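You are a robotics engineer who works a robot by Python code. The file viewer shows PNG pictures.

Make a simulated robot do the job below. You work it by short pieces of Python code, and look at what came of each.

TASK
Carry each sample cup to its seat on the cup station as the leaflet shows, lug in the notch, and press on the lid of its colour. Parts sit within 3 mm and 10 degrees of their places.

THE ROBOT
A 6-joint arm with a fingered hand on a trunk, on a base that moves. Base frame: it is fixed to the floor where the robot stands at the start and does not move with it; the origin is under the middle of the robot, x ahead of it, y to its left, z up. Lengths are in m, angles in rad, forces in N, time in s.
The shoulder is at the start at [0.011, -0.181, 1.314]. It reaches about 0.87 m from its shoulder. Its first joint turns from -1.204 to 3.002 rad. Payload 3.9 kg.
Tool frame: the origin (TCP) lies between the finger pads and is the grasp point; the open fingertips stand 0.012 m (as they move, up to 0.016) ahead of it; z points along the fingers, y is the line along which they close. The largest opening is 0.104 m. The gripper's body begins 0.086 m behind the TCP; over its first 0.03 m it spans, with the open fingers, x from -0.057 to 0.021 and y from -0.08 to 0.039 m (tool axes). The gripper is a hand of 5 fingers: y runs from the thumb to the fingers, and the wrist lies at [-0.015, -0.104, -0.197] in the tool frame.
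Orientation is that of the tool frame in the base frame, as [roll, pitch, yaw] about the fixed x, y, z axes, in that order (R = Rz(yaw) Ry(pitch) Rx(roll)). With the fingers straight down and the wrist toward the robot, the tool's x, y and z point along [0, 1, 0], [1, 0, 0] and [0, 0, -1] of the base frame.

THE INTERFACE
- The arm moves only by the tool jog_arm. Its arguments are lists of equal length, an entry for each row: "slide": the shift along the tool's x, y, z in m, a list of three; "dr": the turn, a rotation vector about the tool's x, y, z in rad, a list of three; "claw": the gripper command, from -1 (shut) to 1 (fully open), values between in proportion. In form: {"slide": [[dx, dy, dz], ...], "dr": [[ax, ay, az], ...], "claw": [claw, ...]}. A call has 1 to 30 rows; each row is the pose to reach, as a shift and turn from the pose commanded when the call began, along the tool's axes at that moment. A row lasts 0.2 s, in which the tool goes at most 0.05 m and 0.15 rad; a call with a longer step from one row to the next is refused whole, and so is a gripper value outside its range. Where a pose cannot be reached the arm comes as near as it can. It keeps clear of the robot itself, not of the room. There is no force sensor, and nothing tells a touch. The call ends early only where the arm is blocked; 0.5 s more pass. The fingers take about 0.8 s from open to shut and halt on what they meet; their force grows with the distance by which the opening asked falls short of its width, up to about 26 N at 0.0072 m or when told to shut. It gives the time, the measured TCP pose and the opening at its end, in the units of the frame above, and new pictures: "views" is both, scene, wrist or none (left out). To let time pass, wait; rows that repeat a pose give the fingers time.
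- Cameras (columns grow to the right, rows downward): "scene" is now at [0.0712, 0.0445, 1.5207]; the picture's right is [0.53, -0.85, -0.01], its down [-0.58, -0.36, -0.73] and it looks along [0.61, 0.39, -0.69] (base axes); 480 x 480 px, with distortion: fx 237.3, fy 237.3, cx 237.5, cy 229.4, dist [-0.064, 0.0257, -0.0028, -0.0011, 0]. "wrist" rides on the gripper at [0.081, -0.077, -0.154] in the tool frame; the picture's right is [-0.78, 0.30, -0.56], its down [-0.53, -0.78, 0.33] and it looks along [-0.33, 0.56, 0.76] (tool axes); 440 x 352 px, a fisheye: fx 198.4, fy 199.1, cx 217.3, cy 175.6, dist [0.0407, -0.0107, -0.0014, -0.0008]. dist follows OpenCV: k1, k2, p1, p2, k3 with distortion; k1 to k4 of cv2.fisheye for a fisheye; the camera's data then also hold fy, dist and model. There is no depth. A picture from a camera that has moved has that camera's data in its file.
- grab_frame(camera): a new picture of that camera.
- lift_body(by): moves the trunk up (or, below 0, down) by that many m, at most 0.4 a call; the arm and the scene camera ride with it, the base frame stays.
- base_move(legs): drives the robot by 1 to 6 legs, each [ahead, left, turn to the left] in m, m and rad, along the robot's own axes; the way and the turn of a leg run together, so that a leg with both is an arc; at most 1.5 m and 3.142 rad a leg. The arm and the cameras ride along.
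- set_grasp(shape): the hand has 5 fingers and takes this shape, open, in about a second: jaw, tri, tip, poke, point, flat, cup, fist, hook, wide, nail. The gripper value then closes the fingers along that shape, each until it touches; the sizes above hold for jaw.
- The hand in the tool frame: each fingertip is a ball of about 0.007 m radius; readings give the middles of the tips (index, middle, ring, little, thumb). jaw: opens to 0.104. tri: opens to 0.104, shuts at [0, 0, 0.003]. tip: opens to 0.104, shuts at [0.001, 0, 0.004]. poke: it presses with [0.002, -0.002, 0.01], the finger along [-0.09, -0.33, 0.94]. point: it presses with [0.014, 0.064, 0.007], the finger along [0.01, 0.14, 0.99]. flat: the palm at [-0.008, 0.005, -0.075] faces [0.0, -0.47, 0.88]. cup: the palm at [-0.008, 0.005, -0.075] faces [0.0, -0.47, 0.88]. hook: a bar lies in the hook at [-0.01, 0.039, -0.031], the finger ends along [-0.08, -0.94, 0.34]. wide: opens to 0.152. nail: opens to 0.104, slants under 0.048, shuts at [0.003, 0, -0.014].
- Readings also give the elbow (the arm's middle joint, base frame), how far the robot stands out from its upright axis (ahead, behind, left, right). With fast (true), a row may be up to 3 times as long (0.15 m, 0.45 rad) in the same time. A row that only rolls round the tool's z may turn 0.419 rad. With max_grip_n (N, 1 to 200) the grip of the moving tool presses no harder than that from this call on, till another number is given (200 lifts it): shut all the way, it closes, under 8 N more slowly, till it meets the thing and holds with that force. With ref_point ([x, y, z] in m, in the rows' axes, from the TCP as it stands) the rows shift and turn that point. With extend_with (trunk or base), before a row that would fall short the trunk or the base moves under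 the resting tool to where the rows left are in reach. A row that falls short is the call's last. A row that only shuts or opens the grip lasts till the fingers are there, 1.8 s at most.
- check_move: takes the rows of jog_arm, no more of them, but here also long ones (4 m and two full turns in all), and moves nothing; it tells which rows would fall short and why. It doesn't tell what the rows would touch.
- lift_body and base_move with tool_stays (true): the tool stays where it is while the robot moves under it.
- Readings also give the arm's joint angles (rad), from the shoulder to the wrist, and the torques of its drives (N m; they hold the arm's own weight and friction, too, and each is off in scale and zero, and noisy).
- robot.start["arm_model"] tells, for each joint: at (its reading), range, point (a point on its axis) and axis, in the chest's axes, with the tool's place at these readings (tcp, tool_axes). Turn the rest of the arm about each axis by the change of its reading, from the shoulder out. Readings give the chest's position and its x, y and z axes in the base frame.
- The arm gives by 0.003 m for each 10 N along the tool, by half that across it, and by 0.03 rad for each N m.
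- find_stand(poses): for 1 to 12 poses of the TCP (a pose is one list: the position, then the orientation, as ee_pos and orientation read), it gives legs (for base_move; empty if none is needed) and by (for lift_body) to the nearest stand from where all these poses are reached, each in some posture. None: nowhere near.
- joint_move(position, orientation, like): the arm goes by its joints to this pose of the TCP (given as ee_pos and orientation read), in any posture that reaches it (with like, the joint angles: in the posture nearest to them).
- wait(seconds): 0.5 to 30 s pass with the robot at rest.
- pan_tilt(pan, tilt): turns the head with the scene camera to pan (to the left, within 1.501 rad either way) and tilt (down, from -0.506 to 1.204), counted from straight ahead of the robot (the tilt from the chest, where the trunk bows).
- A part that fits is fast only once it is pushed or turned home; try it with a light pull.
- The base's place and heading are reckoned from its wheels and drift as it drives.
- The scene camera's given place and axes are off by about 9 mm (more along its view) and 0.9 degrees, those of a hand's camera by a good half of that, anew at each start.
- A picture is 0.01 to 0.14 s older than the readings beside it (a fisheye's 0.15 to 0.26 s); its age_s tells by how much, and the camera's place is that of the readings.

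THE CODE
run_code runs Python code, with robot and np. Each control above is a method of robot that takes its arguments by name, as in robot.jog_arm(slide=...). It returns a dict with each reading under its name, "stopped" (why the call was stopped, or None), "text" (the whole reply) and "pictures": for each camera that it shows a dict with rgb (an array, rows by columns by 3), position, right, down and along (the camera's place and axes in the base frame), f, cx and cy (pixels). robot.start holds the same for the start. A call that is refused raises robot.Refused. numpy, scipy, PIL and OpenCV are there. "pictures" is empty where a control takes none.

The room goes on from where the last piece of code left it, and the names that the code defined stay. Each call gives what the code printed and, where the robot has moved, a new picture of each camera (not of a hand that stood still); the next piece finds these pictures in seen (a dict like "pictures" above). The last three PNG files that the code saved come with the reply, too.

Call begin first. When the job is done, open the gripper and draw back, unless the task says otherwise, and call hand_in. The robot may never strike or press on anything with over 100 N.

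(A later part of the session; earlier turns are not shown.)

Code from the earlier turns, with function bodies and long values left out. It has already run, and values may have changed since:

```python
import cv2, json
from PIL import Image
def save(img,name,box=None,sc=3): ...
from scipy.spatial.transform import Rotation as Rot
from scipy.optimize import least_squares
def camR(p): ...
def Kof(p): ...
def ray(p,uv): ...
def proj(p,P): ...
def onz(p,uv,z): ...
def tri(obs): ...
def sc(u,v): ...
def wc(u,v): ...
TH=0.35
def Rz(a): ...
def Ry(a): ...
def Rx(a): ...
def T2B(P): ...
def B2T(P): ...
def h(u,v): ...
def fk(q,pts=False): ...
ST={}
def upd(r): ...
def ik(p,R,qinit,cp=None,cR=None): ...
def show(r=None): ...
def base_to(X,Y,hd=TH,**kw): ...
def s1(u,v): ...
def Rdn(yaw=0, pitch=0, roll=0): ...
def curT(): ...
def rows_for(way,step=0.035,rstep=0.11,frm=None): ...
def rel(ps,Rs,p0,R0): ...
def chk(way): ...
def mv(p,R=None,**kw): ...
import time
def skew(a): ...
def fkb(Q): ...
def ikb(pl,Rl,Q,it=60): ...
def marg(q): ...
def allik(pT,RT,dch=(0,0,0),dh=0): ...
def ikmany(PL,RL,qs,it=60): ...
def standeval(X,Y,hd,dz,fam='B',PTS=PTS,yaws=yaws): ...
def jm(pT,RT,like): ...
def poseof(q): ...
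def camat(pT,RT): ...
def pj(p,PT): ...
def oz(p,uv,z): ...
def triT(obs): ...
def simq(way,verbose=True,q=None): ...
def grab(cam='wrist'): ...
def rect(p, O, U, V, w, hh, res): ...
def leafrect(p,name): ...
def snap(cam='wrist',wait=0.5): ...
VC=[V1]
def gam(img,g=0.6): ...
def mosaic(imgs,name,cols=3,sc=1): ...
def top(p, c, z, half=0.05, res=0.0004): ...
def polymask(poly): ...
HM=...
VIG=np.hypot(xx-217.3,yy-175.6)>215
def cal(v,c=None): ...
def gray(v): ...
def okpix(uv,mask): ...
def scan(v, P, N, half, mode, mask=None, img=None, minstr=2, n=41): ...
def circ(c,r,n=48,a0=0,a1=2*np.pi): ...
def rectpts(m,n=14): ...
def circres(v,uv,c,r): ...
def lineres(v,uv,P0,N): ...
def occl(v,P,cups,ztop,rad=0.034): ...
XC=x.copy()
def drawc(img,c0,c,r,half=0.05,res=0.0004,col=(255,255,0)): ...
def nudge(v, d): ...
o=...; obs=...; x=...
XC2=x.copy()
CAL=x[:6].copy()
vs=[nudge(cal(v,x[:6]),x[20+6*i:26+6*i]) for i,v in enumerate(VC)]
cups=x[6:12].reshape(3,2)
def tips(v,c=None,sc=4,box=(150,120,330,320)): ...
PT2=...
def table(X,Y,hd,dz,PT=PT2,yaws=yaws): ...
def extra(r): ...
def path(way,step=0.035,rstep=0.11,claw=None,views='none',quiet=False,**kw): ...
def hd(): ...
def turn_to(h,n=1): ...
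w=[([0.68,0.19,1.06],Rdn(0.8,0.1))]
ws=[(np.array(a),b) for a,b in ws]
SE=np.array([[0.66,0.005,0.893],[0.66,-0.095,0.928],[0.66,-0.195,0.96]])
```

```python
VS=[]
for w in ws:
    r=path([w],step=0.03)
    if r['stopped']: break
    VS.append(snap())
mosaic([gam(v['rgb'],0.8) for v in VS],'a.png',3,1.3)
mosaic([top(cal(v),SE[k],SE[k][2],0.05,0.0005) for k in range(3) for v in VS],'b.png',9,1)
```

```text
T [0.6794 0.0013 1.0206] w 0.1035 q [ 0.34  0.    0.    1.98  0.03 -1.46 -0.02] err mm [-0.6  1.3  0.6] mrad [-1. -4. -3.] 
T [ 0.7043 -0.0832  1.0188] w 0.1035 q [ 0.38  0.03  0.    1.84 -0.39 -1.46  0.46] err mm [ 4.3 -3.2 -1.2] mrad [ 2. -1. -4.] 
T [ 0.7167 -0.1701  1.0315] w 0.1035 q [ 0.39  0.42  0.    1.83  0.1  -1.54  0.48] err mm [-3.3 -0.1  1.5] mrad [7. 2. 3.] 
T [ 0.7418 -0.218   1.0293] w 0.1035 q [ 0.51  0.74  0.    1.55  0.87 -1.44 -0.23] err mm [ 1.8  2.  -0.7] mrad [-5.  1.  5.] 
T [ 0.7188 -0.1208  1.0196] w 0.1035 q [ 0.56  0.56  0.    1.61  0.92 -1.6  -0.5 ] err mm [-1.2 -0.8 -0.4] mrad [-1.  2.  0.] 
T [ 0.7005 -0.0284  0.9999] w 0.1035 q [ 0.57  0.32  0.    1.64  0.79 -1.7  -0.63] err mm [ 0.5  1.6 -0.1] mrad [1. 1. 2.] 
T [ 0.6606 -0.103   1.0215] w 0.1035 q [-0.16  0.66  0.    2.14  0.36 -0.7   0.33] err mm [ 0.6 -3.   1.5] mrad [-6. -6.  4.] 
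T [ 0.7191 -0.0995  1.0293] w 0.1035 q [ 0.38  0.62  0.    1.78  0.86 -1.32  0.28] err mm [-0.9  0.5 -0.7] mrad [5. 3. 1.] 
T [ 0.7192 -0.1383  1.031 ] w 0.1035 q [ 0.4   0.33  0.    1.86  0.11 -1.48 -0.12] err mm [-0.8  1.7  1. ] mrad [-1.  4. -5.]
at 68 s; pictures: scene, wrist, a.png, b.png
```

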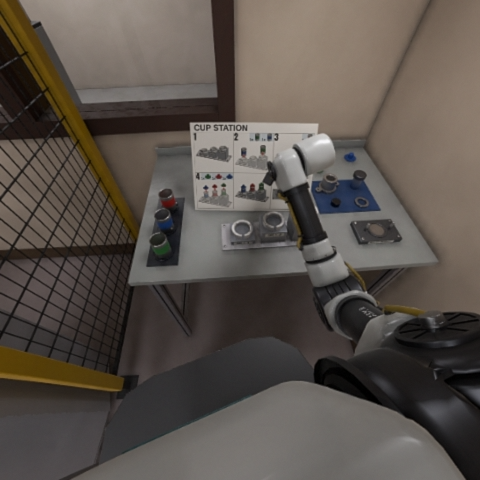

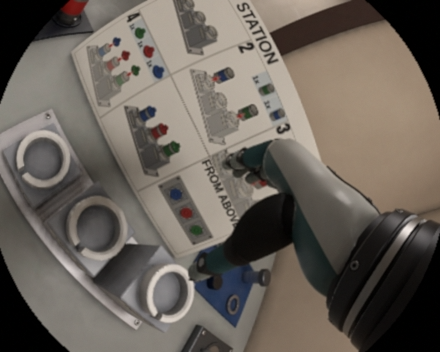

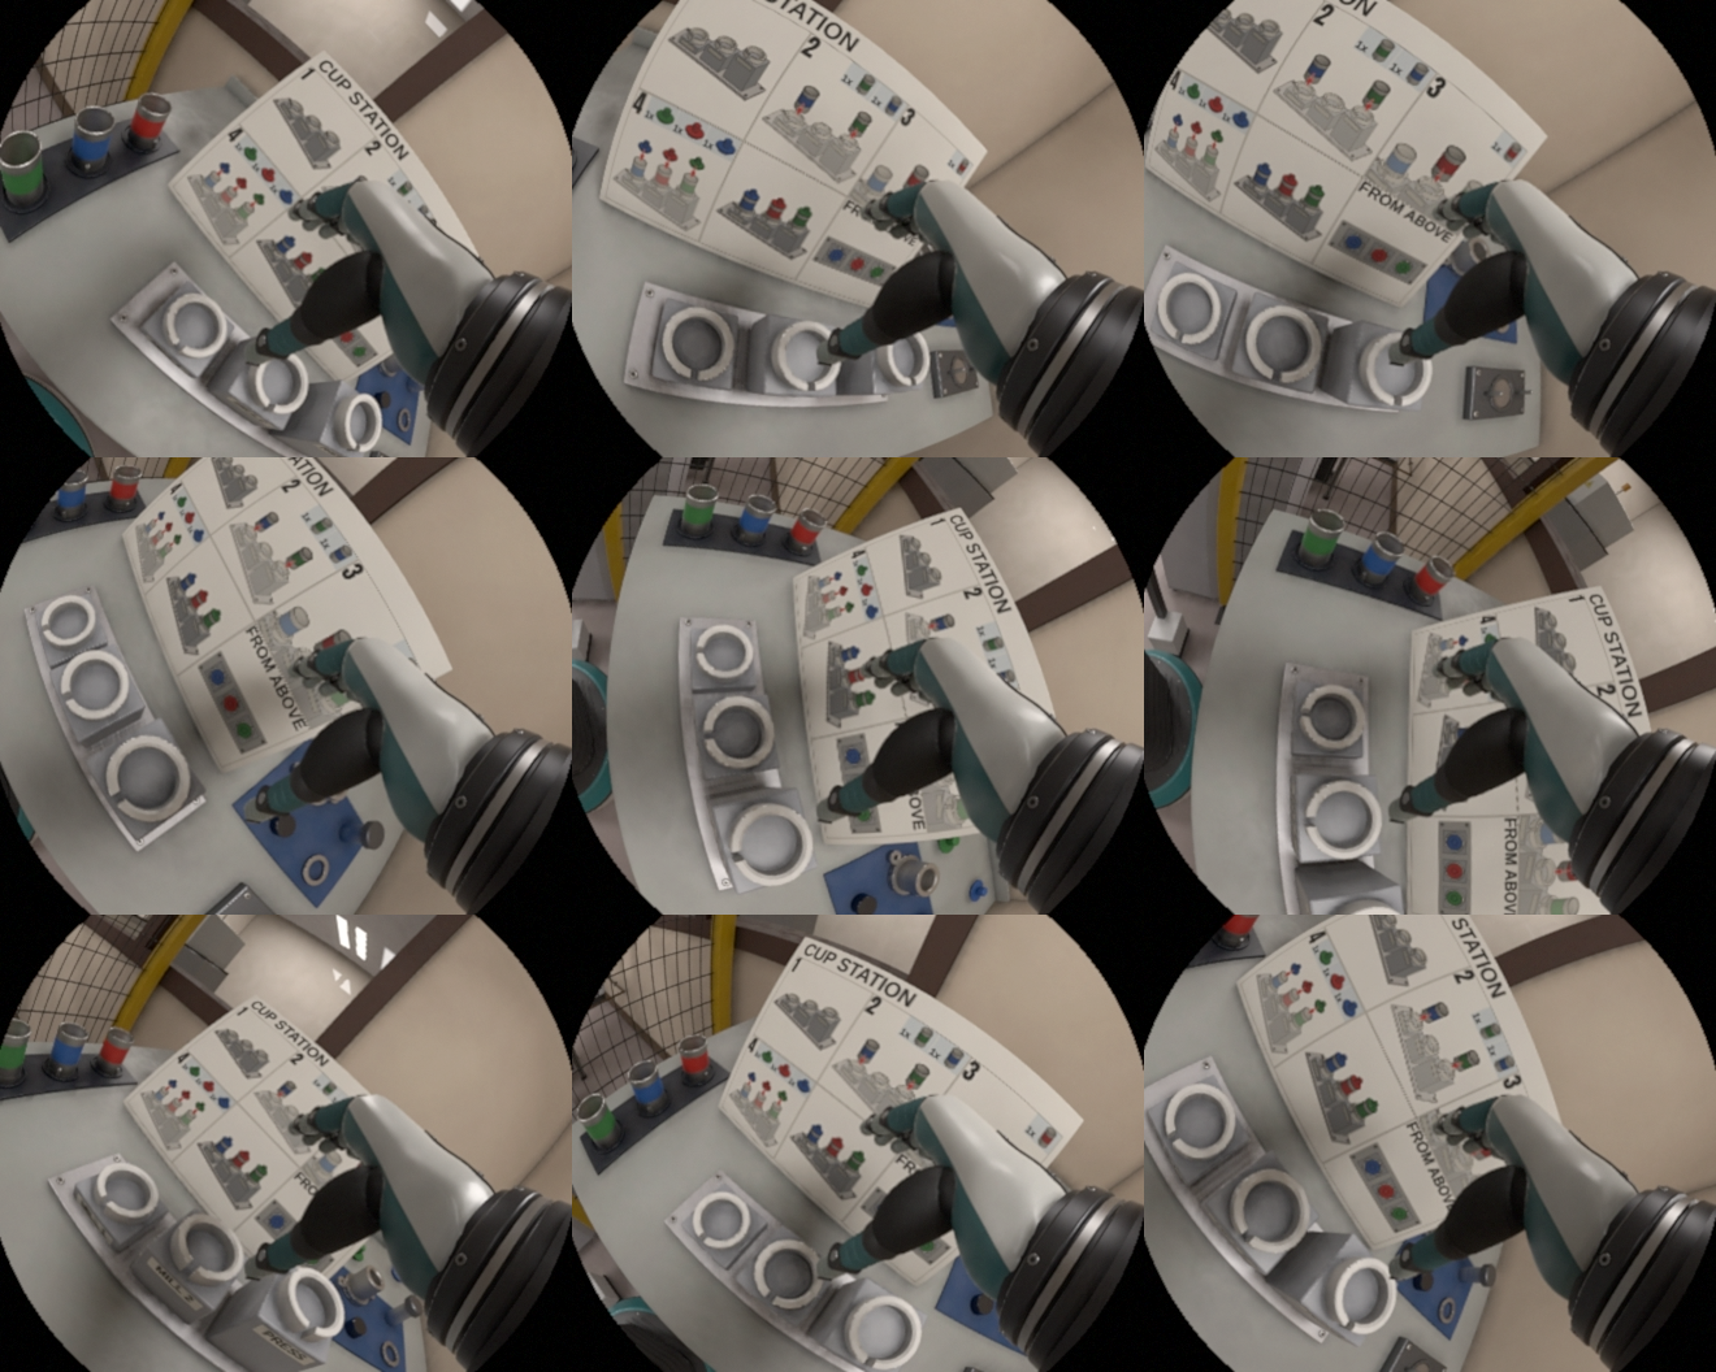

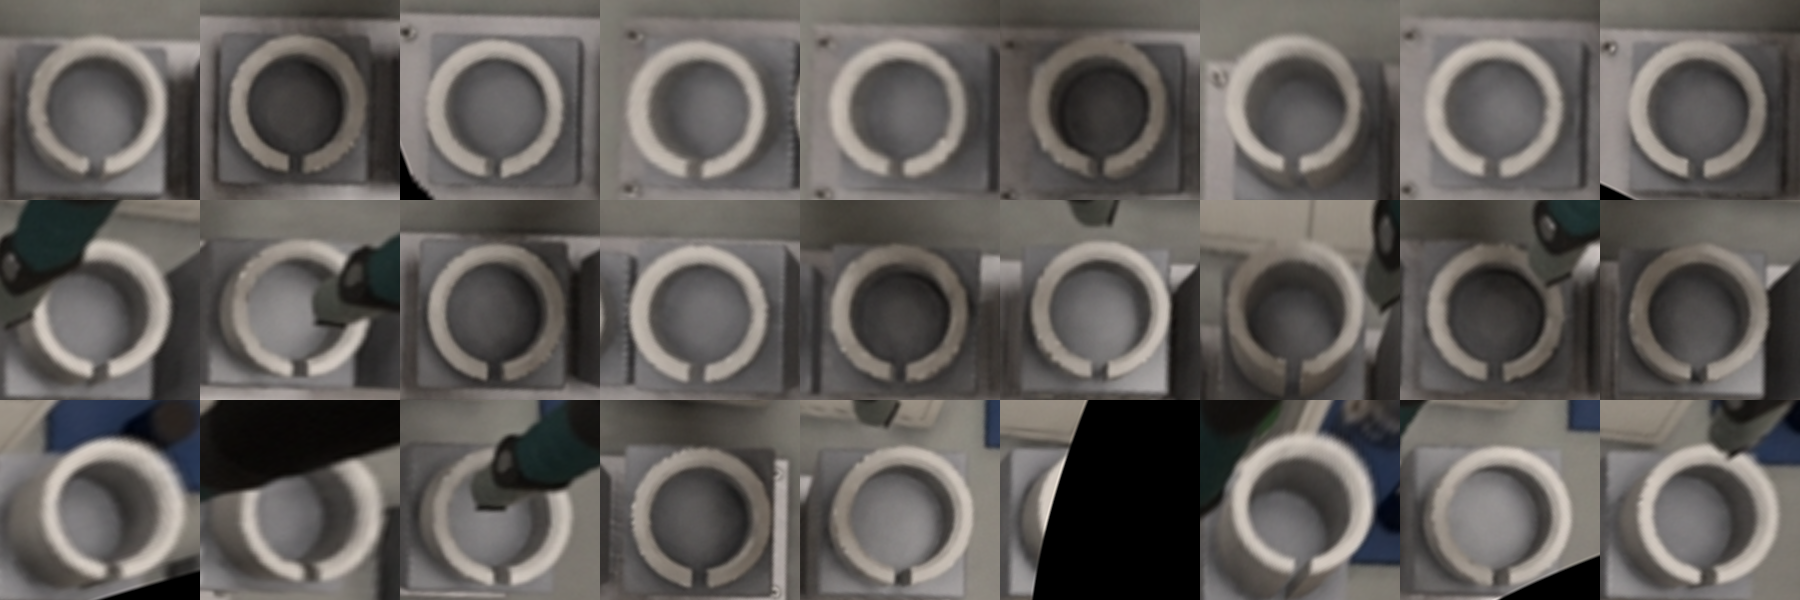

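```python
def plane(pl):
    # pl: X at (Y=0,z=0.98), yaw, lean
    U=Rz(pl[1])@np.array([0,-1.,0]);V=Rz(pl[1])@np.array([-np.sin(pl[2]),0,-np.cos(pl[2])]);O=np.array([pl[0],0,0.98]);return O,U,V
def onplane(v,uv,pl):
    O,U,V=plane(pl);N=np.cross(U,V);d=B2T(ray(v,uv)).reshape(-1,3);o=B2T(v['position'])
    X=o+d*(((O-o)@N)/(d@N))[:,None];return np.c_[(X-O)@U,(X-O)@V]
def fromplane(ab,pl):
    O,U,V=plane(pl);return O+ab[:,:1]*U+ab[:,1:]*V
LR=0.0006;LA0=np.array([-0.20,-0.18]);LW,LH=800,580
def lrect(v,pl,mask=None):
    a,b=np.meshgrid(np.arange(LW)*LR+LA0[0],np.arange(LH)*LR+LA0[1])
    uv=pj(v,fromplane(np.c_[a.ravel(),b.ravel()],pl)).reshape(LH,LW,2).astype(np.float32)
    im=cv2.remap(v['rgb'],uv[...,0],uv[...,1],cv2.INTER_CUBIC)
    if mask is None: mask=(HM|VIG) if v['model']=='fisheye' else np.zeros((480,480),bool)
    return im,okpix(uv,mask)
PL=np.array([0.857,-0.02,0.39])
ims=[lrect(cal(v),PL) for v in VS]
mosaic([im*ok[...,None] for im,ok in ims],'a.png',3,0.7)
```

```text
at 68 s; pictures: a.png
```

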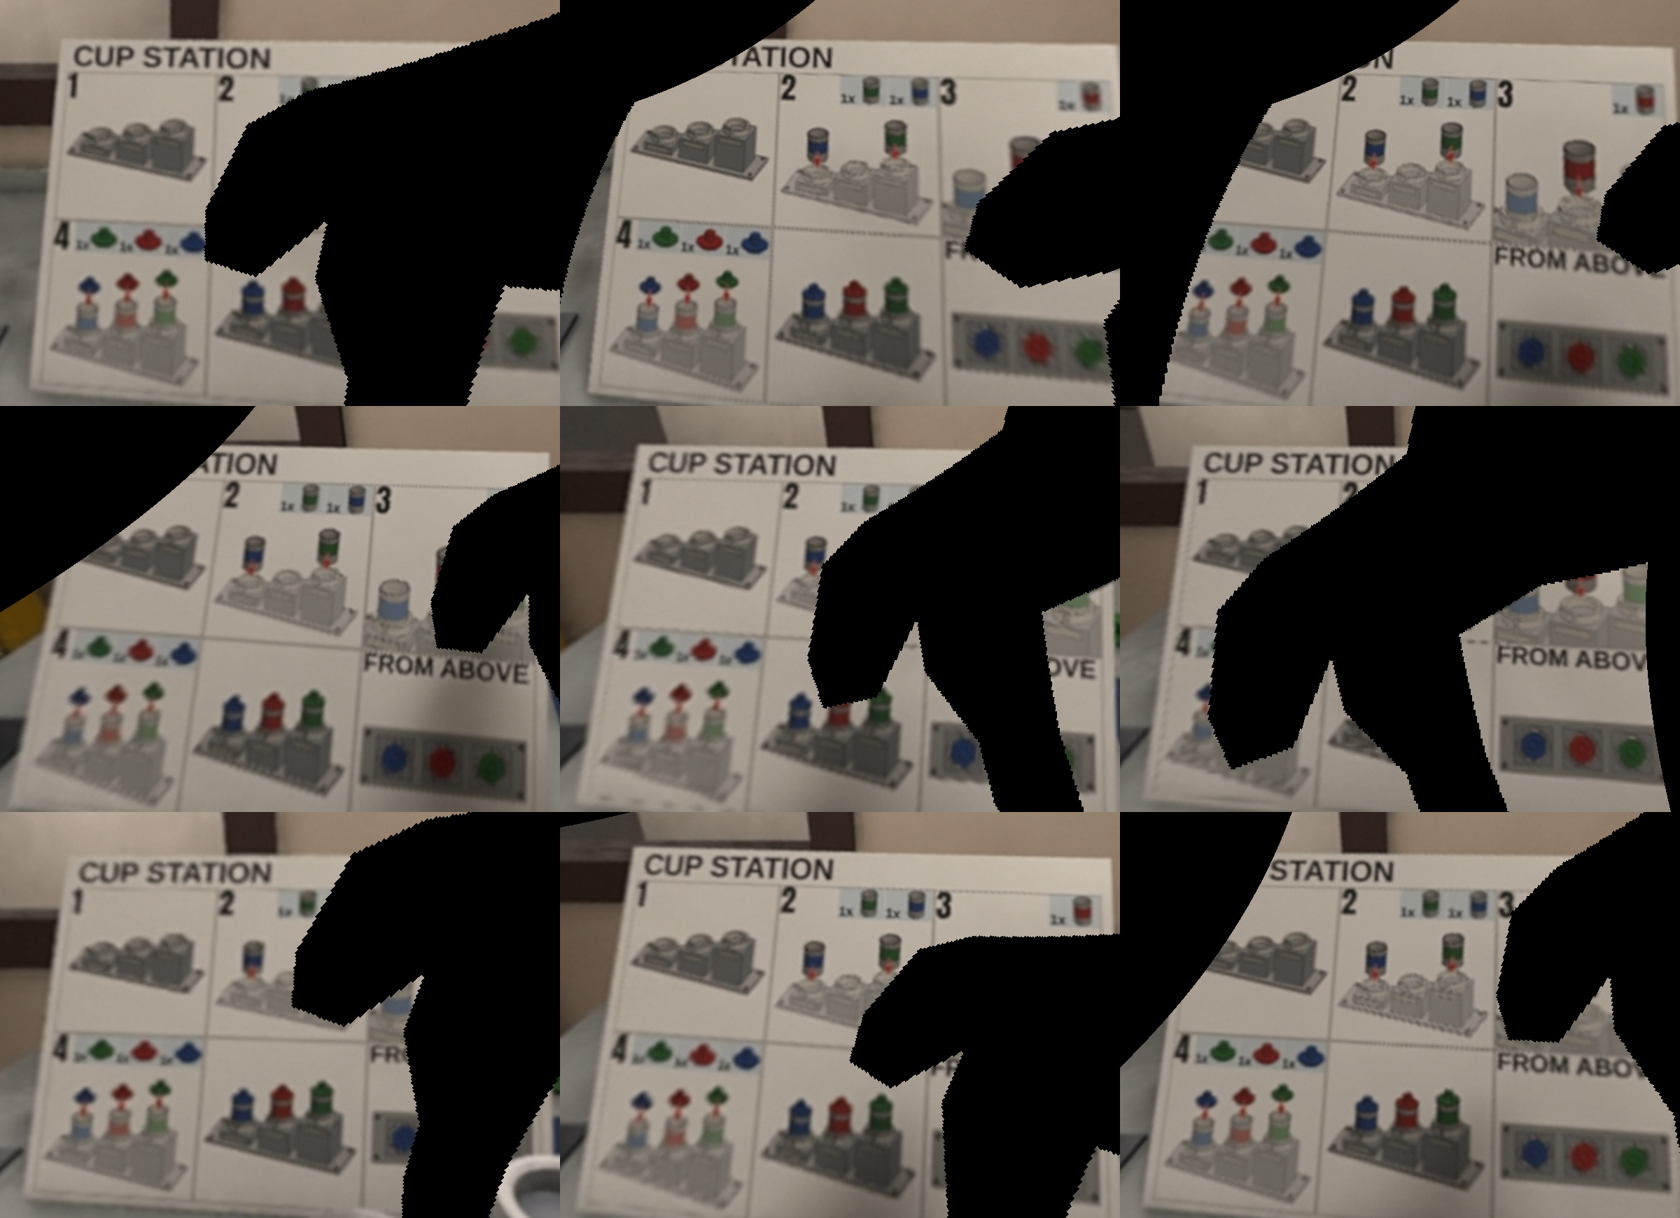

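```python
def prep(im):
    g=np.log(im.astype(np.float32).mean(2)+20); return g-cv2.GaussianBlur(g,(0,0),12)
def match(T,g,ok,c,hw,sr):
    x0,y0=int(round(c[0]))-hw-sr,int(round(c[1]))-hw-sr;n=2*(hw+sr)+1
    if x0<0 or y0<0 or x0+n>g.shape[1] or y0+n>g.shape[0]: return None
    m=cv2.matchTemplate(g[y0:y0+n,x0:x0+n],T,cv2.TM_CCOEFF_NORMED);_,mx,_,(i,j)=cv2.minMaxLoc(m)
    if mx<0.8 or i in(0,2*sr) or j in(0,2*sr): return None
    if not ok[y0+j:y0+j+2*hw+1,x0+i:x0+i+2*hw+1].all(): return None
    di=0.5*(m[j,i-1]-m[j,i+1])/(m[j,i-1]-2*mx+m[j,i+1]);dj=0.5*(m[j-1,i]-m[j+1,i])/(m[j-1,i]-2*mx+m[j+1,i])
    return np.array([x0+i+di+hw,y0+j+dj+hw])
def leaftracks(vs,pl,sr,hw=22,order=(2,1,7,0,3,8,5)):
    L=[lrect(v,pl) for v in vs];G=[prep(a) for a,b in L];tr=[];used=[]
    for ri in order:
        ok=cv2.erode(L[ri][1].astype(np.uint8),np.ones((2*hw+5,2*hw+5)),borderValue=0)
        lum=cv2.GaussianBlur(L[ri][0].astype(np.float32).mean(2),(0,0),3)
        ok[:85]=0;ok[:,:95]=0;ok[-45:]=0;ok[:,-45:]=0
        for c in used: cv2.circle(ok,(int(c[0]),int(c[1])),28,0,-1)
        cs=cv2.goodFeaturesToTrack(cv2.GaussianBlur(G[ri],(0,0),2),40,0.12,30,mask=ok,blockSize=25)
        if cs is None: continue
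        for c in cs[:,0]:
            cx,cy=int(c[0]),int(c[1]);T=G[ri][cy-hw:cy+hw+1,cx-hw:cx+hw+1];t={}
            for vi in range(len(vs)):
                m=np.array([cx,cy],float) if vi==ri else match(T,G[vi],L[vi][1],(cx,cy),hw,sr)
                if m is not None: t[vi]=pj(vs[vi],fromplane((m*LR+LA0)[None],pl)[0])
            if len(t)>=3: tr.append(t);used.append(c)
    return tr
def leafres(vs,pl,tr):
    n=len(tr);AB=np.zeros((n,2));Wt=np.zeros(n);I=[];UV=[]
    for vi,v in enumerate(vs):
        i=np.array([k for k,t in enumerate(tr) if vi in t],int);I.append(i)
        if len(i)==0: UV.append(None);continue
        uv=np.array([tr[k][vi] for k in i]);UV.append(uv);AB[i]+=onplane(v,uv,pl);Wt[i]+=1
    AB/=Wt[:,None];P=fromplane(AB,pl)
    return np.concatenate([(pj(v,P[i]).reshape(-1,2)-uv).ravel() for v,i,uv in zip(vs,I,UV) if len(i)]),P
pl=PL.copy()
for sr in [25,12,6]:
    vs=[cal(v) for v in VS];tr=leaftracks(vs,pl,sr)
    o=least_squares(lambda p:leafres(vs,p,tr)[0],pl,loss='soft_l1',f_scale=0.5);pl=o.x;print(len(tr),len(o.fun),np.median(np.abs(o.fun)),pl)
PL=pl
ims=[lrect(cal(v),PL) for v in VS]
mosaic([im*ok[...,None] for im,ok in ims],'a.png',3,0.6)
```

```text
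53 652 0.391498081700405 [ 0.8453 -0.11    0.5301]
56 730 0.4061515448452582 [ 0.8452 -0.1088  0.5292]
55 716 0.40592537109570515 [ 0.8452 -0.1084  0.5292]
at 68 s; pictures: a.png
```

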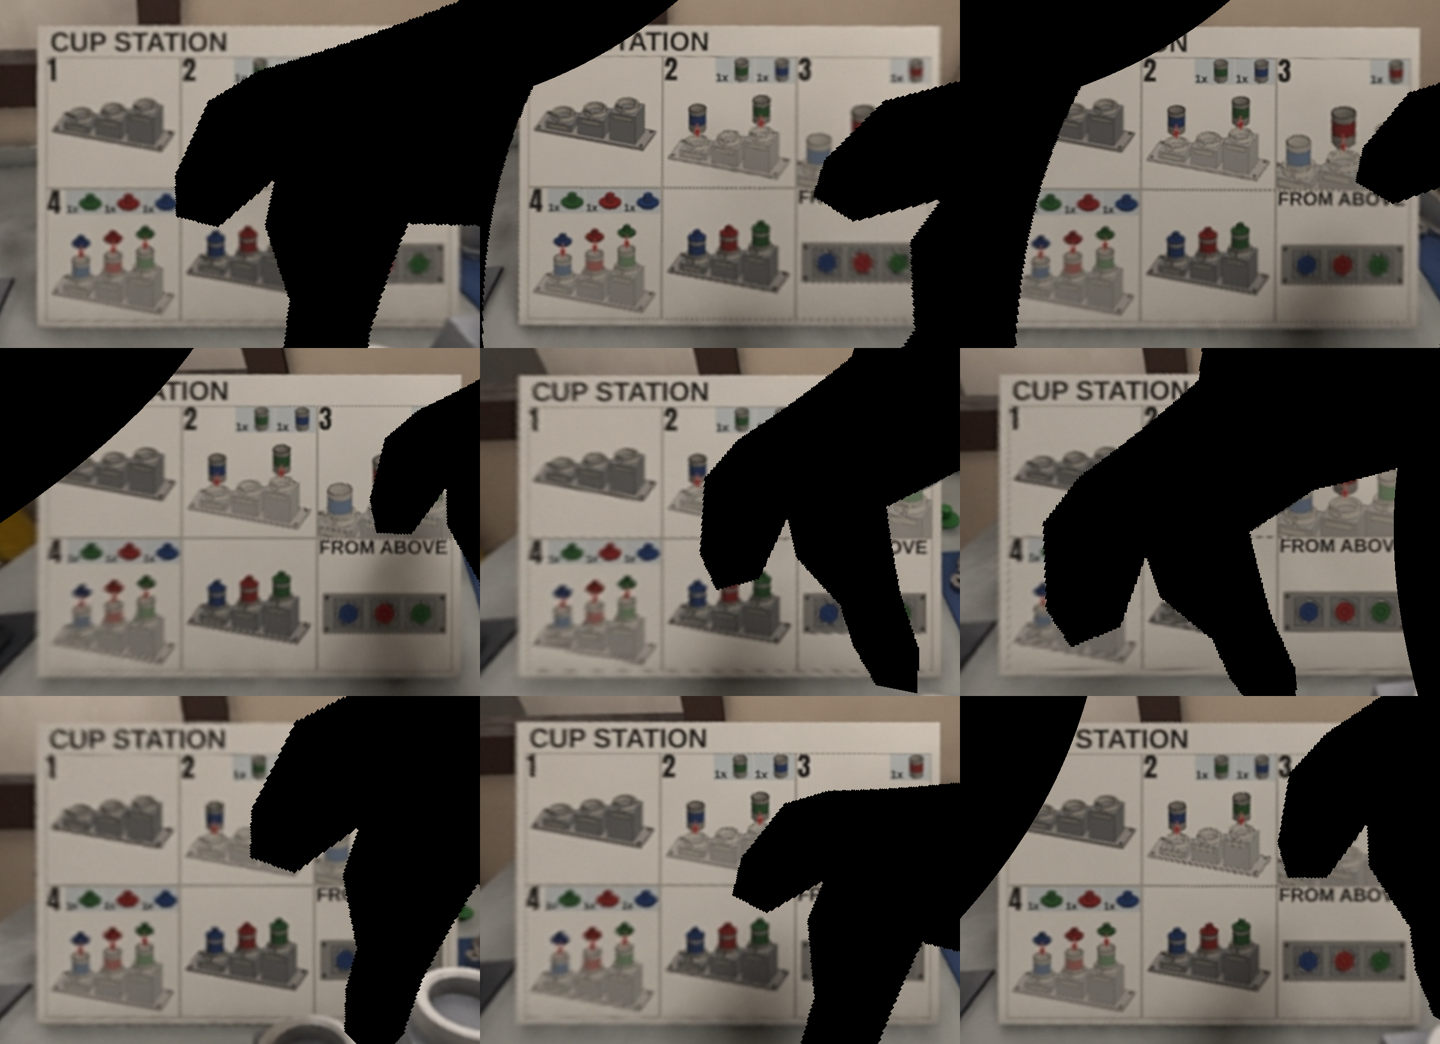

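```python
obsC=obs
def ringobs(v,c,ri,ro,half,mask=None):
    out=[]
    P,N=circ(c,ri,40,np.pi+0.3,3*np.pi-0.3);uv,i=scan(v,P,N,half,'up',minstr=6,mask=mask)
    if len(uv)>5: out.append(('i',uv))
    P,N=circ(c,ro,40,np.pi+0.3,3*np.pi-0.3);uv,i=scan(v,P,N,half,'down',minstr=6,mask=mask)
    if len(uv)>5: out.append(('o',uv))
    return out
nC,nS=len(VC),len(VS)
y=np.r_[XC2[:20],PL,0.656,0.007,0.897,0.654,-0.094,0.932,0.652,-0.195,0.967,0.026,0.034,XC2[20:],np.zeros(6*nS)]
def views_of(y):
    d=y[34:].reshape(-1,6)
    return [nudge(cal(v,y[:6]),d[i]) for i,v in enumerate(VC)],[nudge(cal(v,y[:6]),d[nC+i]) for i,v in enumerate(VS)]
t=time.time()
for it,half in enumerate([0.005,0.003,0.003]):
    vc,vs=views_of(y);tr=leaftracks(vs,y[20:23],5);obsR=[]
    for vi,v in enumerate(vs):
        for k in range(3):
            for ty,uv in ringobs(v,y[23+3*k:26+3*k],y[32],y[33],half): obsR.append((vi,ty,k,uv))
    yp=y.copy()
    def res(y):
        vc,vs=views_of(y);L=rectpts(y[14:20]);o=[]
        for vi,t,k,uv in obsC:
            o.append(circres(vc[vi],uv,np.r_[y[6+2*k:8+2*k],y[12]],y[13]) if t=='c' else lineres(vc[vi],uv,L[k][2],L[k][3]))
        for vi,t,k,uv in obsR: o.append(circres(vs[vi],uv,y[23+3*k:26+3*k],y[32 if t=='i' else 33]))
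        o.append(leafres(vs,y[20:23],tr)[0]*1.5)
        e=np.concatenate(o);e=e/np.sqrt(1+np.abs(e)/0.3)
        return np.r_[e/0.5,y[:3]/0.004,y[3:6]/0.006,(y[6:34]-yp[6:34])*1,(y[34:].reshape(-1,6)/[.0007,.0007,.0007,.0015,.0015,.0015]).ravel()]
    o=least_squares(res,y,x_scale=0.001,max_nfev=6);y=o.x
    print(it,len(o.fun),np.median(np.abs(o.fun))*.5,y[:34],time.time()-t)
print(np.round(y[34:].reshape(-1,6)*1000,1))
print('sd',np.round(np.sqrt(np.diag(np.linalg.inv(o.jac.T@o.jac)))[:34]*1000,1))
YC=y.copy();CAL=y[:6].copy();vc,vs=views_of(y);SE=y[23:32].reshape(3,3).copy();PL=y[20:23].copy()
mosaic([drawc(drawc(top(v,SE[k],SE[k][2],0.05,0.0005),SE[k],SE[k],y[32],res=0.0005),SE[k],SE[k],y[33],res=0.0005) for k in range(3) for v in vs],'b.png',9,1)
Image.fromarray(tips(VC[5])).save('a.png')
```

```text
0 3602 0.12653606656299715 [ 0.0022 -0.001  -0.0012 -0.0058  0.0086  0.0006  0.6148  0.266   0.7151  0.2634  0.8154  0.2611  0.9277  0.0249  0.7149  0.2635 -0.0268  0.1505
  0.0502  0.8528  0.8448 -0.1109  0.5253  0.6573  0.0067  0.8961  0.6547 -0.0937  0.9309  0.6519 -0.1942  0.9668  0.0254  0.0341] 130.48318099975586
1 3527 0.12709469276468444 [ 0.0023 -0.0011 -0.0012 -0.0052  0.0091  0.      0.6148  0.266   0.7151  0.2634  0.8154  0.2612  0.9278  0.0249  0.715   0.2635 -0.0262  0.1505
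  0.0502  0.8529  0.8447 -0.1107  0.5256  0.6574  0.0066  0.8959  0.6548 -0.0937  0.9308  0.6521 -0.1942  0.9664  0.0254  0.0342] 258.1109232902527
2 3553 0.1279851373931876 [ 0.0023 -0.0011 -0.0011 -0.0051  0.0092 -0.0002  0.6148  0.2659  0.7151  0.2634  0.8154  0.2612  0.9278  0.0249  0.715   0.2635 -0.026   0.1505
  0.0502  0.853   0.8447 -0.1107  0.5257  0.6574  0.0066  0.8958  0.6548 -0.0937  0.9308  0.6522 -0.1942  0.9662  0.0254  0.0342] 429.94386887550354
[[ 0.6  0.   0.4  0.3  0.2 -0.6]
 [-0.4  0.2 -0.3 -0.3  0.2  0.4]
 [ 1.  -0.1  0.4 -0.8 -0.5  0.6]
 [-0.8  0.6 -0.9  0.1  0.1 -0.5]
 [ 0.5  0.9  0.4  0.7 -0.3 -0.2]
 [ 0.3 -0.5 -0.4 -0.2  0.3 -1. ]
 [-1.2 -1.   0.5 -0.5  0.2  1.6]
 [ 0.3 -0.1 -0.8  0.7 -0.2 -1.2]
 [-1.1  0.3 -0.5 -0.7  0.3  1.8]
 [ 0.2 -0.2  0.6 -1.1 -0.   0.1]
 [ 0.1  0.5  0.1  0.2  0.3  0. ]
 [ 0.2  0.3  0.6  1.1 -0.  -0. ]
 [-0.5  0.2 -0.4  0.7 -0.2  0.3]
 [ 0.2 -1.   0.5 -0.2  0.6 -1.2]
 [ 0.2  0.1 -0.1 -0.1 -0.2  0.3]
 [ 0.6 -0.1 -0.1  0.4  0.2 -0.7]]
sd [0.6 0.5 1.2 1.5 1.4 1.7 0.6 0.6 0.6 0.5 0.8 0.6 1.3 0.1 0.7 0.5 2.2 0.7 0.2 1.4 1.2 3.1 2.6 0.6 0.6 1.1 0.5 0.5 1.1 0.5 0.6 1.1 0.1 0.1]
at 68 s; pictures: b.png, a.png
```

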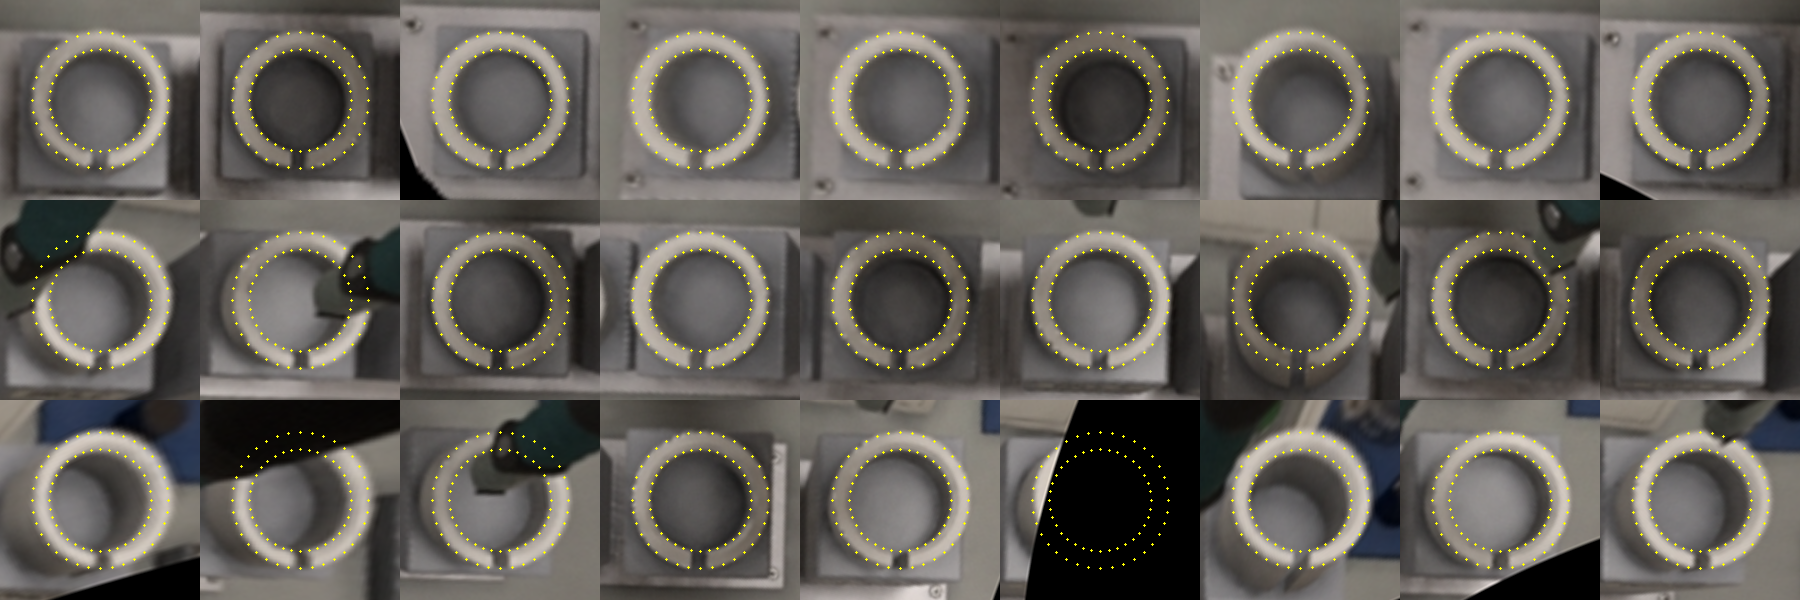

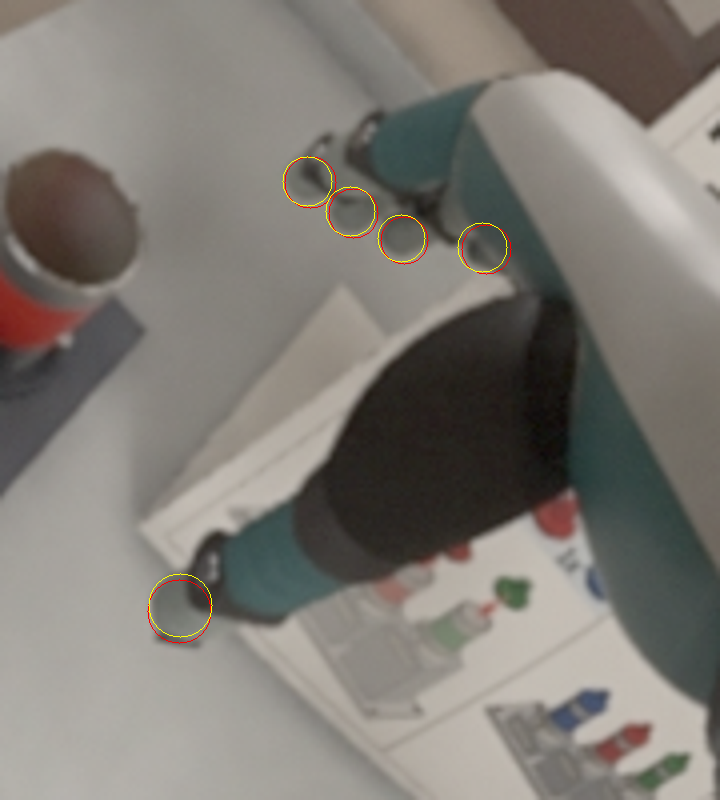

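```python
cups=y[6:12].reshape(3,2);ZT=y[12]
CUP={k:np.r_[cups[i],ZT] for i,k in enumerate('gbr')}
def side(v,c,z0,z1,hw=0.045,res=0.0002,grid=True):
    # vertical plane through axis c facing the camera
    d=np.array(c[:2])-B2T(v['position'])[:2];d/=np.linalg.norm(d);U=np.array([d[1],-d[0],0])
    im=gam(rect(v,np.r_[c[:2],z1]-hw*U,U,[0,0,-1],2*hw-1e-9,z1-z0-1e-9,res),0.6).copy()
    if grid:
        for r_ in(-0.025,0.025):
            for j in range(0,im.shape[0],12): im[j:j+2,int((hw+r_)/res)]=(255,255,0)
        for z in np.arange(np.ceil(z0*100)/100,z1,0.01):
            j=int((z1-z)/res)
            if j<im.shape[0]: im[j,:12]=(255,255,0);cv2.putText(im,'%.2f'%z,(14,j+4),0,0.35,(255,255,0))
    return im
mosaic([side(vc[0],CUP['g'],0.82,0.96),side(vc[1],CUP['g'],0.82,0.96),side(vc[0],CUP['b'],0.82,0.96),side(vc[4],CUP['r'],0.82,0.96)],'a.png',4,1)
def front(v,k):
    c=SE[k];im=gam(rect(v,[c[0]-0.034,c[1]+0.05,c[2]+0.02],[0,-1,0],[0,0,-1],0.1,0.08,0.0002),0.7).copy()
    for j in range(0,400,50): im[j,:15]=(255,255,0)
    return im
mosaic([front(vs[6],k) for k in range(3)]+[top(vs[3],SE[k],SE[k][2]-0.02,0.05,0.0002) for k in range(3)],'b.png',3,1)
mosaic([top(v,SE[k],SE[k][2]-0.02,0.05,0.0005) for k in range(3) for v in vs],'c.png',9,1)
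```

```text
at 68 s; pictures: a.png, b.png, c.png
```

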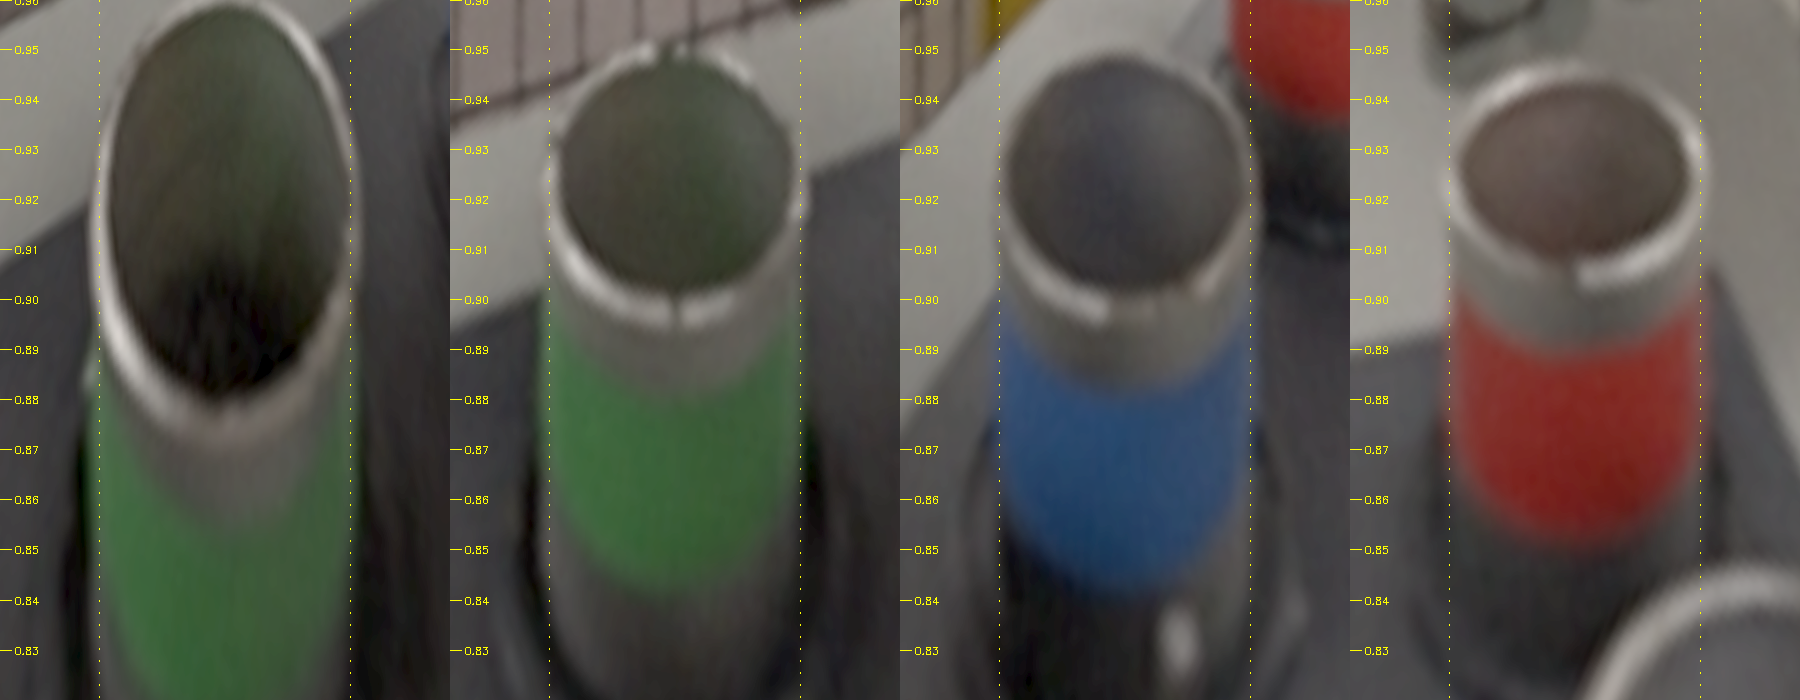

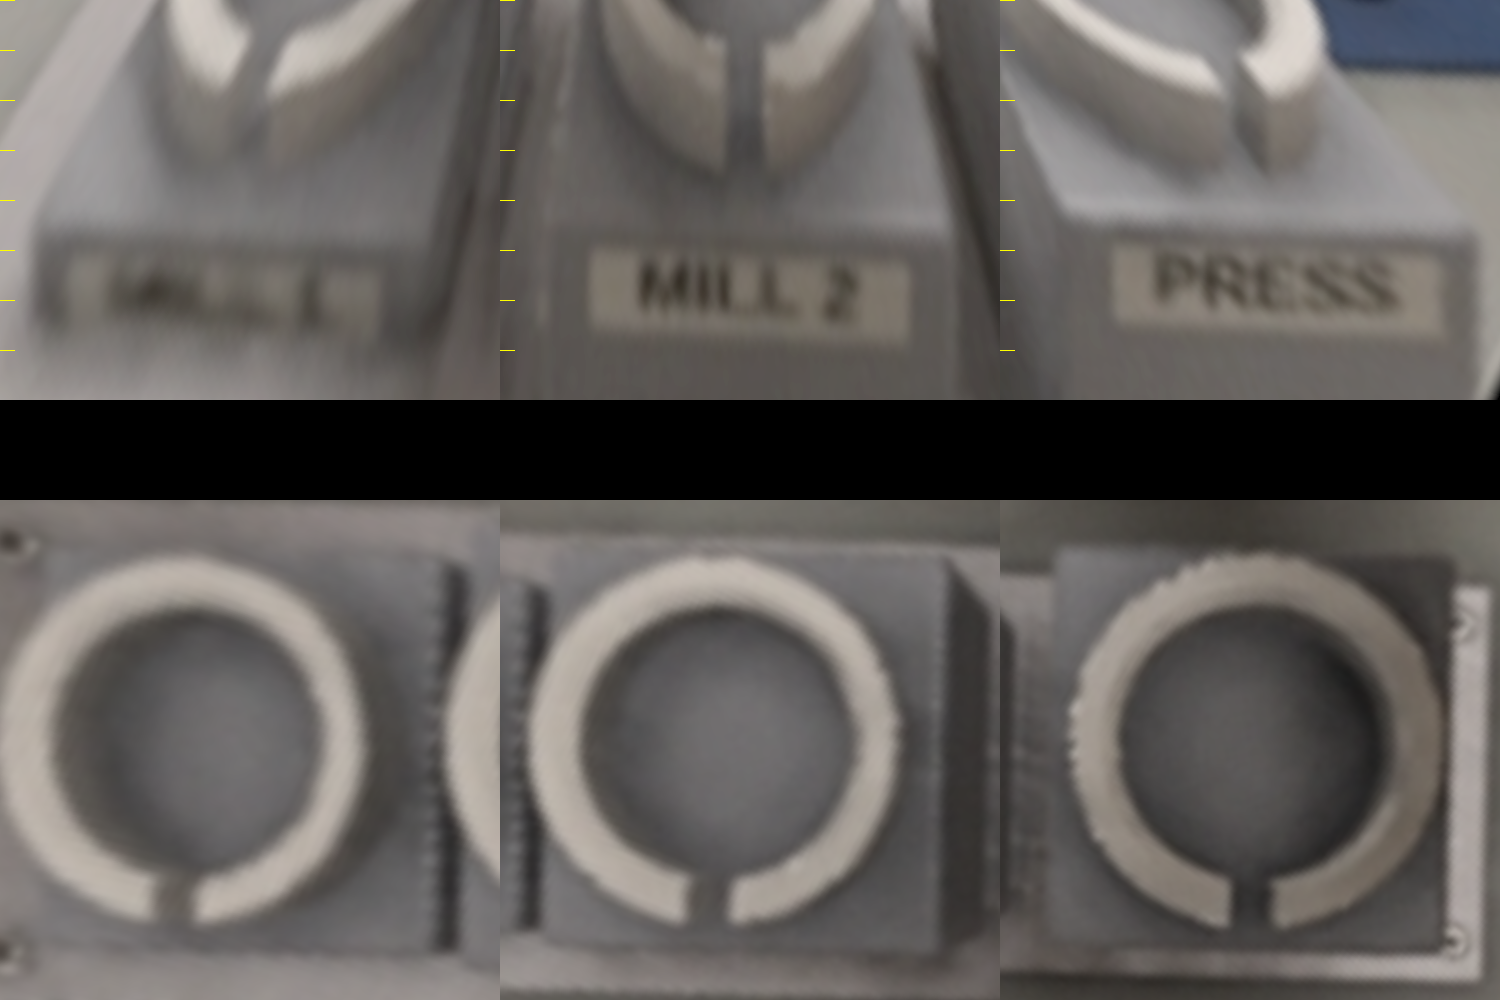

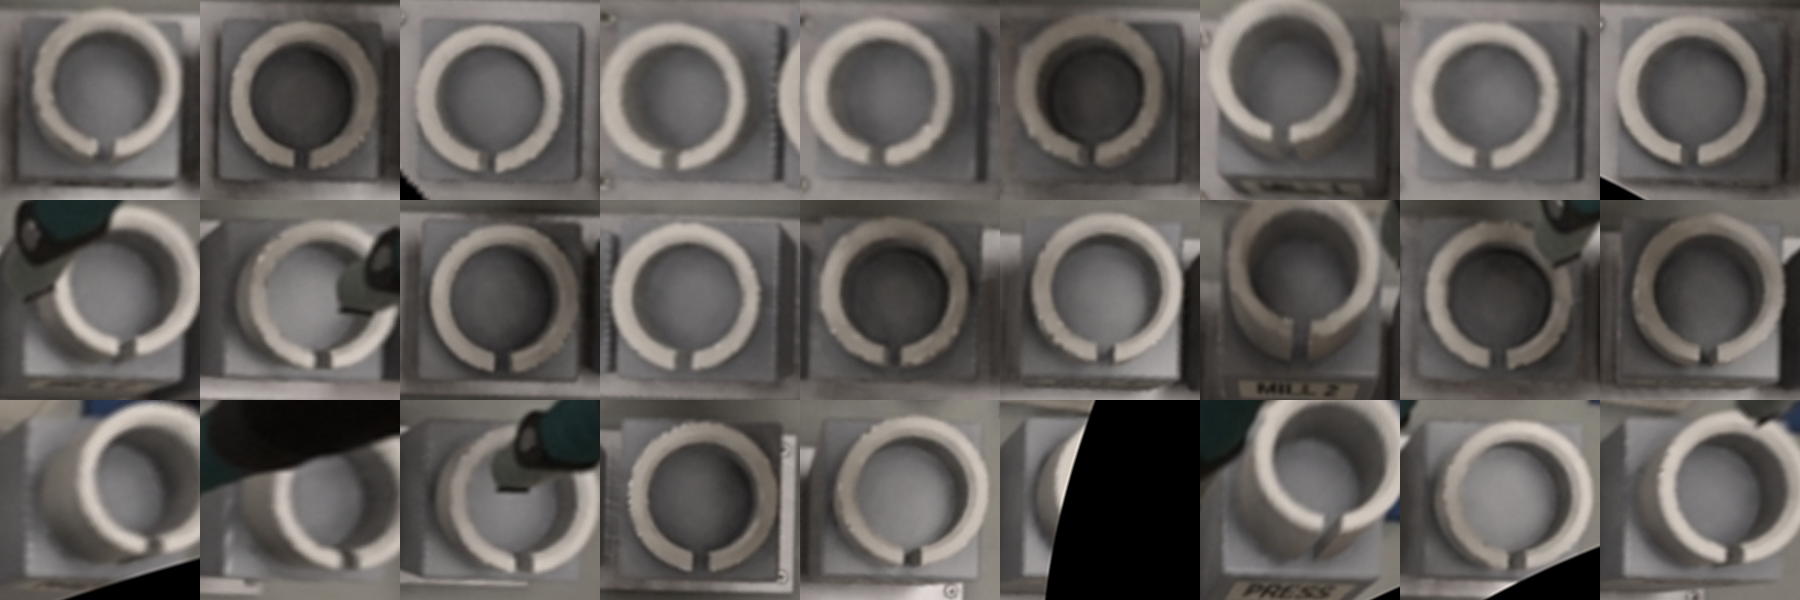

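```python
acc=np.zeros((LH,LW));wsum=np.zeros((LH,LW))
for v in vs:
    im,ok=lrect(v,PL);g=prep(im);ok=cv2.erode(ok.astype(np.uint8),np.ones((31,31)),borderValue=1)
    w_=cv2.GaussianBlur(ok.astype(np.float32),(0,0),6)*ok*(0.02 if v is vs[6] else 1);acc+=g*w_;wsum+=w_
LG=(acc/np.maximum(wsum,1e-6)).astype(np.float32);okm=cv2.erode((wsum>0.3).astype(np.uint8),np.ones((47,47)),borderValue=0)
okm[:68]=0;okm[:,:88]=0;okm[-58:]=0;okm[:,-55:]=0
LC=cv2.goodFeaturesToTrack(cv2.GaussianBlur(LG,(0,0),2),90,0.08,24,mask=okm,blockSize=25)[:,0].astype(int);print(len(LC))
LP=fromplane(LC*LR+LA0,PL)
def xf(v,d):
    # d: shift (table frame) and turn about the TCP, returns moved view with moved tool pose
    o=dict(v);Rr=Rz(TH)@Rot.from_rotvec(d[3:]).as_matrix()@Rz(-TH);C=Rr@camR(v);sh=T2B(d[:3])
    o['position']=v['tp']+sh+Rr@(np.array(v['position'])-v['tp']);o['right'],o['down'],o['along']=C.T;o['tp']=v['tp']+sh;o['tR']=Rr@v['tR'];return o
DM=np.zeros(3)  # map = Rz(th)*odo + (dx,dy)
def o2m(P,D=None):
    D=DM if D is None else D; return np.array(P)@Rz(D[2]).T+np.r_[D[:2],0]
def m2o(P,D=None):
    D=DM if D is None else D; return (np.array(P)-np.r_[D[:2],0])@Rz(D[2])
def leafobs(v,sr,mask):
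    im,ok=lrect(v,PL,mask);g=prep(im);I=[];UV=[]
    for i,(cx,cy) in enumerate(LC):
        m=match(LG[cy-22:cy+23,cx-22:cx+23],g,ok,(cx,cy),22,sr)
        if m is not None: I.append(i);UV.append(m)
    if not I: return np.zeros(0,int),np.zeros((0,2))
    return np.array(I),pj(v,fromplane(np.array(UV)*LR+LA0,PL)).reshape(-1,2)
RI,RO=y[32],y[33]
def locate(v0,mask=None,rings=(0,1,2),srs=(30,8,4),verbose=True,more=None):
    v=cal(v0);tp=B2T(v['tp']);d=np.r_[o2m(tp)-tp,0,0,DM[2]];d0=d.copy()
    for it,sr in enumerate(srs):
        vm=xf(v,d);I,UV=leafobs(vm,sr,mask);ro=[]
        if it>0:
            for k in rings:
                for ty,uv in ringobs(vm,SE[k],RI,RO,0.003,mask): ro.append((k,ty,uv))
        def res(d):
            vm=xf(v,d);o=[(pj(vm,LP[I]).reshape(-1,2)-UV).ravel()*1.5] if len(I) else [np.zeros(0)]
            for k,ty,uv in ro: o.append(circres(vm,uv,SE[k],RI if ty=='i' else RO))
            e=np.concatenate(o);e=e/np.sqrt(1+np.abs(e)/0.3)
            return np.r_[e/0.5,(d-d0)/[.02,.02,.001,.002,.002,.03]]
        o=least_squares(res,d,x_scale=0.001,max_nfev=15);d=o.x
    vm=xf(v,d);D=np.r_[(B2T(vm['tp'])-Rz(d[5])@tp)[:2],d[5]]
    if verbose: print('locate: leaf',len(I),'ring',sum(len(r[2]) for r in ro),'med',round(np.median(np.abs(o.fun))*.5,2),'d',np.round(d*1000,1),'sd',np.round(np.sqrt(np.diag(np.linalg.inv(o.jac.T@o.jac)))*1000,1),'toolmap',B2T(vm['tp']))
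    vm['D']=D;vm['d']=d
    return vm
t=time.time()
for v in VS[:4]: locate(v)
print(time.time()-t)
path([([0.68,0.0,1.06],Rdn(0.5,0.1))])
r=upd(robot.set_grasp(shape='tri'));print(r['fingertips'],r['width'])
def claw(c,n=1,**kw):
    ST['claw']=c;r=upd(robot.jog_arm(slide=[[0,0,0]]*n,dr=[[0,0,0]]*n,claw=[float(c)]*n,**kw));print('w',r['width'],'tips',r['fingertips'],extra(r),r['stopped'] or '');return r
ims=[]
for c in [1,0.5,0.0,-0.6,-0.85]:
    claw(c);v=snap();ims.append(gam(v['rgb'],0.7))
mosaic(ims,'a.png',3,1.3)
claw(0.5)
```

```text
59
locate: leaf 30 ring 212 med 0.19 d [ 0.3 -0.1 -0.9  0.2 -0.6 -1.8] sd [0.2 0.2 0.2 1.1 1.3 1. ] toolmap [0.6799 0.0008 1.0196]
locate: leaf 44 ring 180 med 0.13 d [-1.   0.7 -0.5 -0.3  0.3  2.3] sd [0.1 0.1 0.2 1.  1.2 0.8] toolmap [ 0.703  -0.0823  1.0182]
locate: leaf 43 ring 201 med 0.11 d [ 0.1 -0.3  0.6 -1.2  0.6 -0. ] sd [0.2 0.1 0.2 0.9 1.3 0.7] toolmap [ 0.717  -0.1704  1.0323]
locate: leaf 46 ring 240 med 0.1 d [ 0.3  0.5  0.2  0.   0.4 -0. ] sd [0.1 0.1 0.2 0.9 1.1 0.5] toolmap [ 0.7422 -0.2176  1.0294]
10.149837732315063
T [ 0.6781 -0.0007  1.0601] w 0.1035 q [ 0.48  0.11  0.    1.98  0.26 -1.71 -0.12] err mm [-1.9 -0.7  0.1] mrad [-8. -7.  2.] 
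[[0.0091, 0.058, 0.0028], [-0.0088, 0.0592, 0.0044], [-0.0257, -0.0069, -0.0524], [-0.0358, -0.0084, -0.0569], [0.0007, -0.0587, 0.0024]] 0.1019
w 0.1019 tips [[0.0091, 0.058, 0.0028], [-0.0088, 0.0592, 0.0044], [-0.0254, -0.0073, -0.0551], [-0.0365, -0.0085, -0.0613], [0.0004, -0.06, 0.0016]] [] 
w 0.0774 tips [[0.0097, 0.0467, 0.0037], [-0.0085, 0.0462, 0.0048], [-0.0258, -0.008, -0.0557], [-0.0365, -0.0085, -0.0613], [0.0005, -0.0453, 0.0033]] [] 
w 0.0513 tips [[0.0093, 0.0334, 0.0037], [-0.0091, 0.033, 0.0043], [-0.0253, -0.0067, -0.0558], [-0.0372, -0.0084, -0.0625], [-0.0001, -0.0338, 0.003]] [] 
w 0.0194 tips [[0.0091, 0.0171, 0.0037], [-0.009, 0.0167, 0.0035], [-0.025, -0.0065, -0.0552], [-0.0367, -0.0081, -0.0613], [-0.0001, -0.0187, 0.0023]] [] 
w 0.0072 tips [[0.0093, 0.0105, 0.004], [-0.0088, 0.0104, 0.0039], [-0.025, -0.0065, -0.0552], [-0.0363, -0.0077, -0.062], [0.0001, -0.0099, 0.0037]] [] 
w 0.0784 tips [[0.0084, 0.0461, 0.0037], [-0.0087, 0.0461, 0.004], [-0.025, -0.0065, -0.0552], [-0.0363, -0.0077, -0.062], [-0.0003, -0.0473, 0.0029]] []
at 79 s; pictures: scene, wrist, a.png
```

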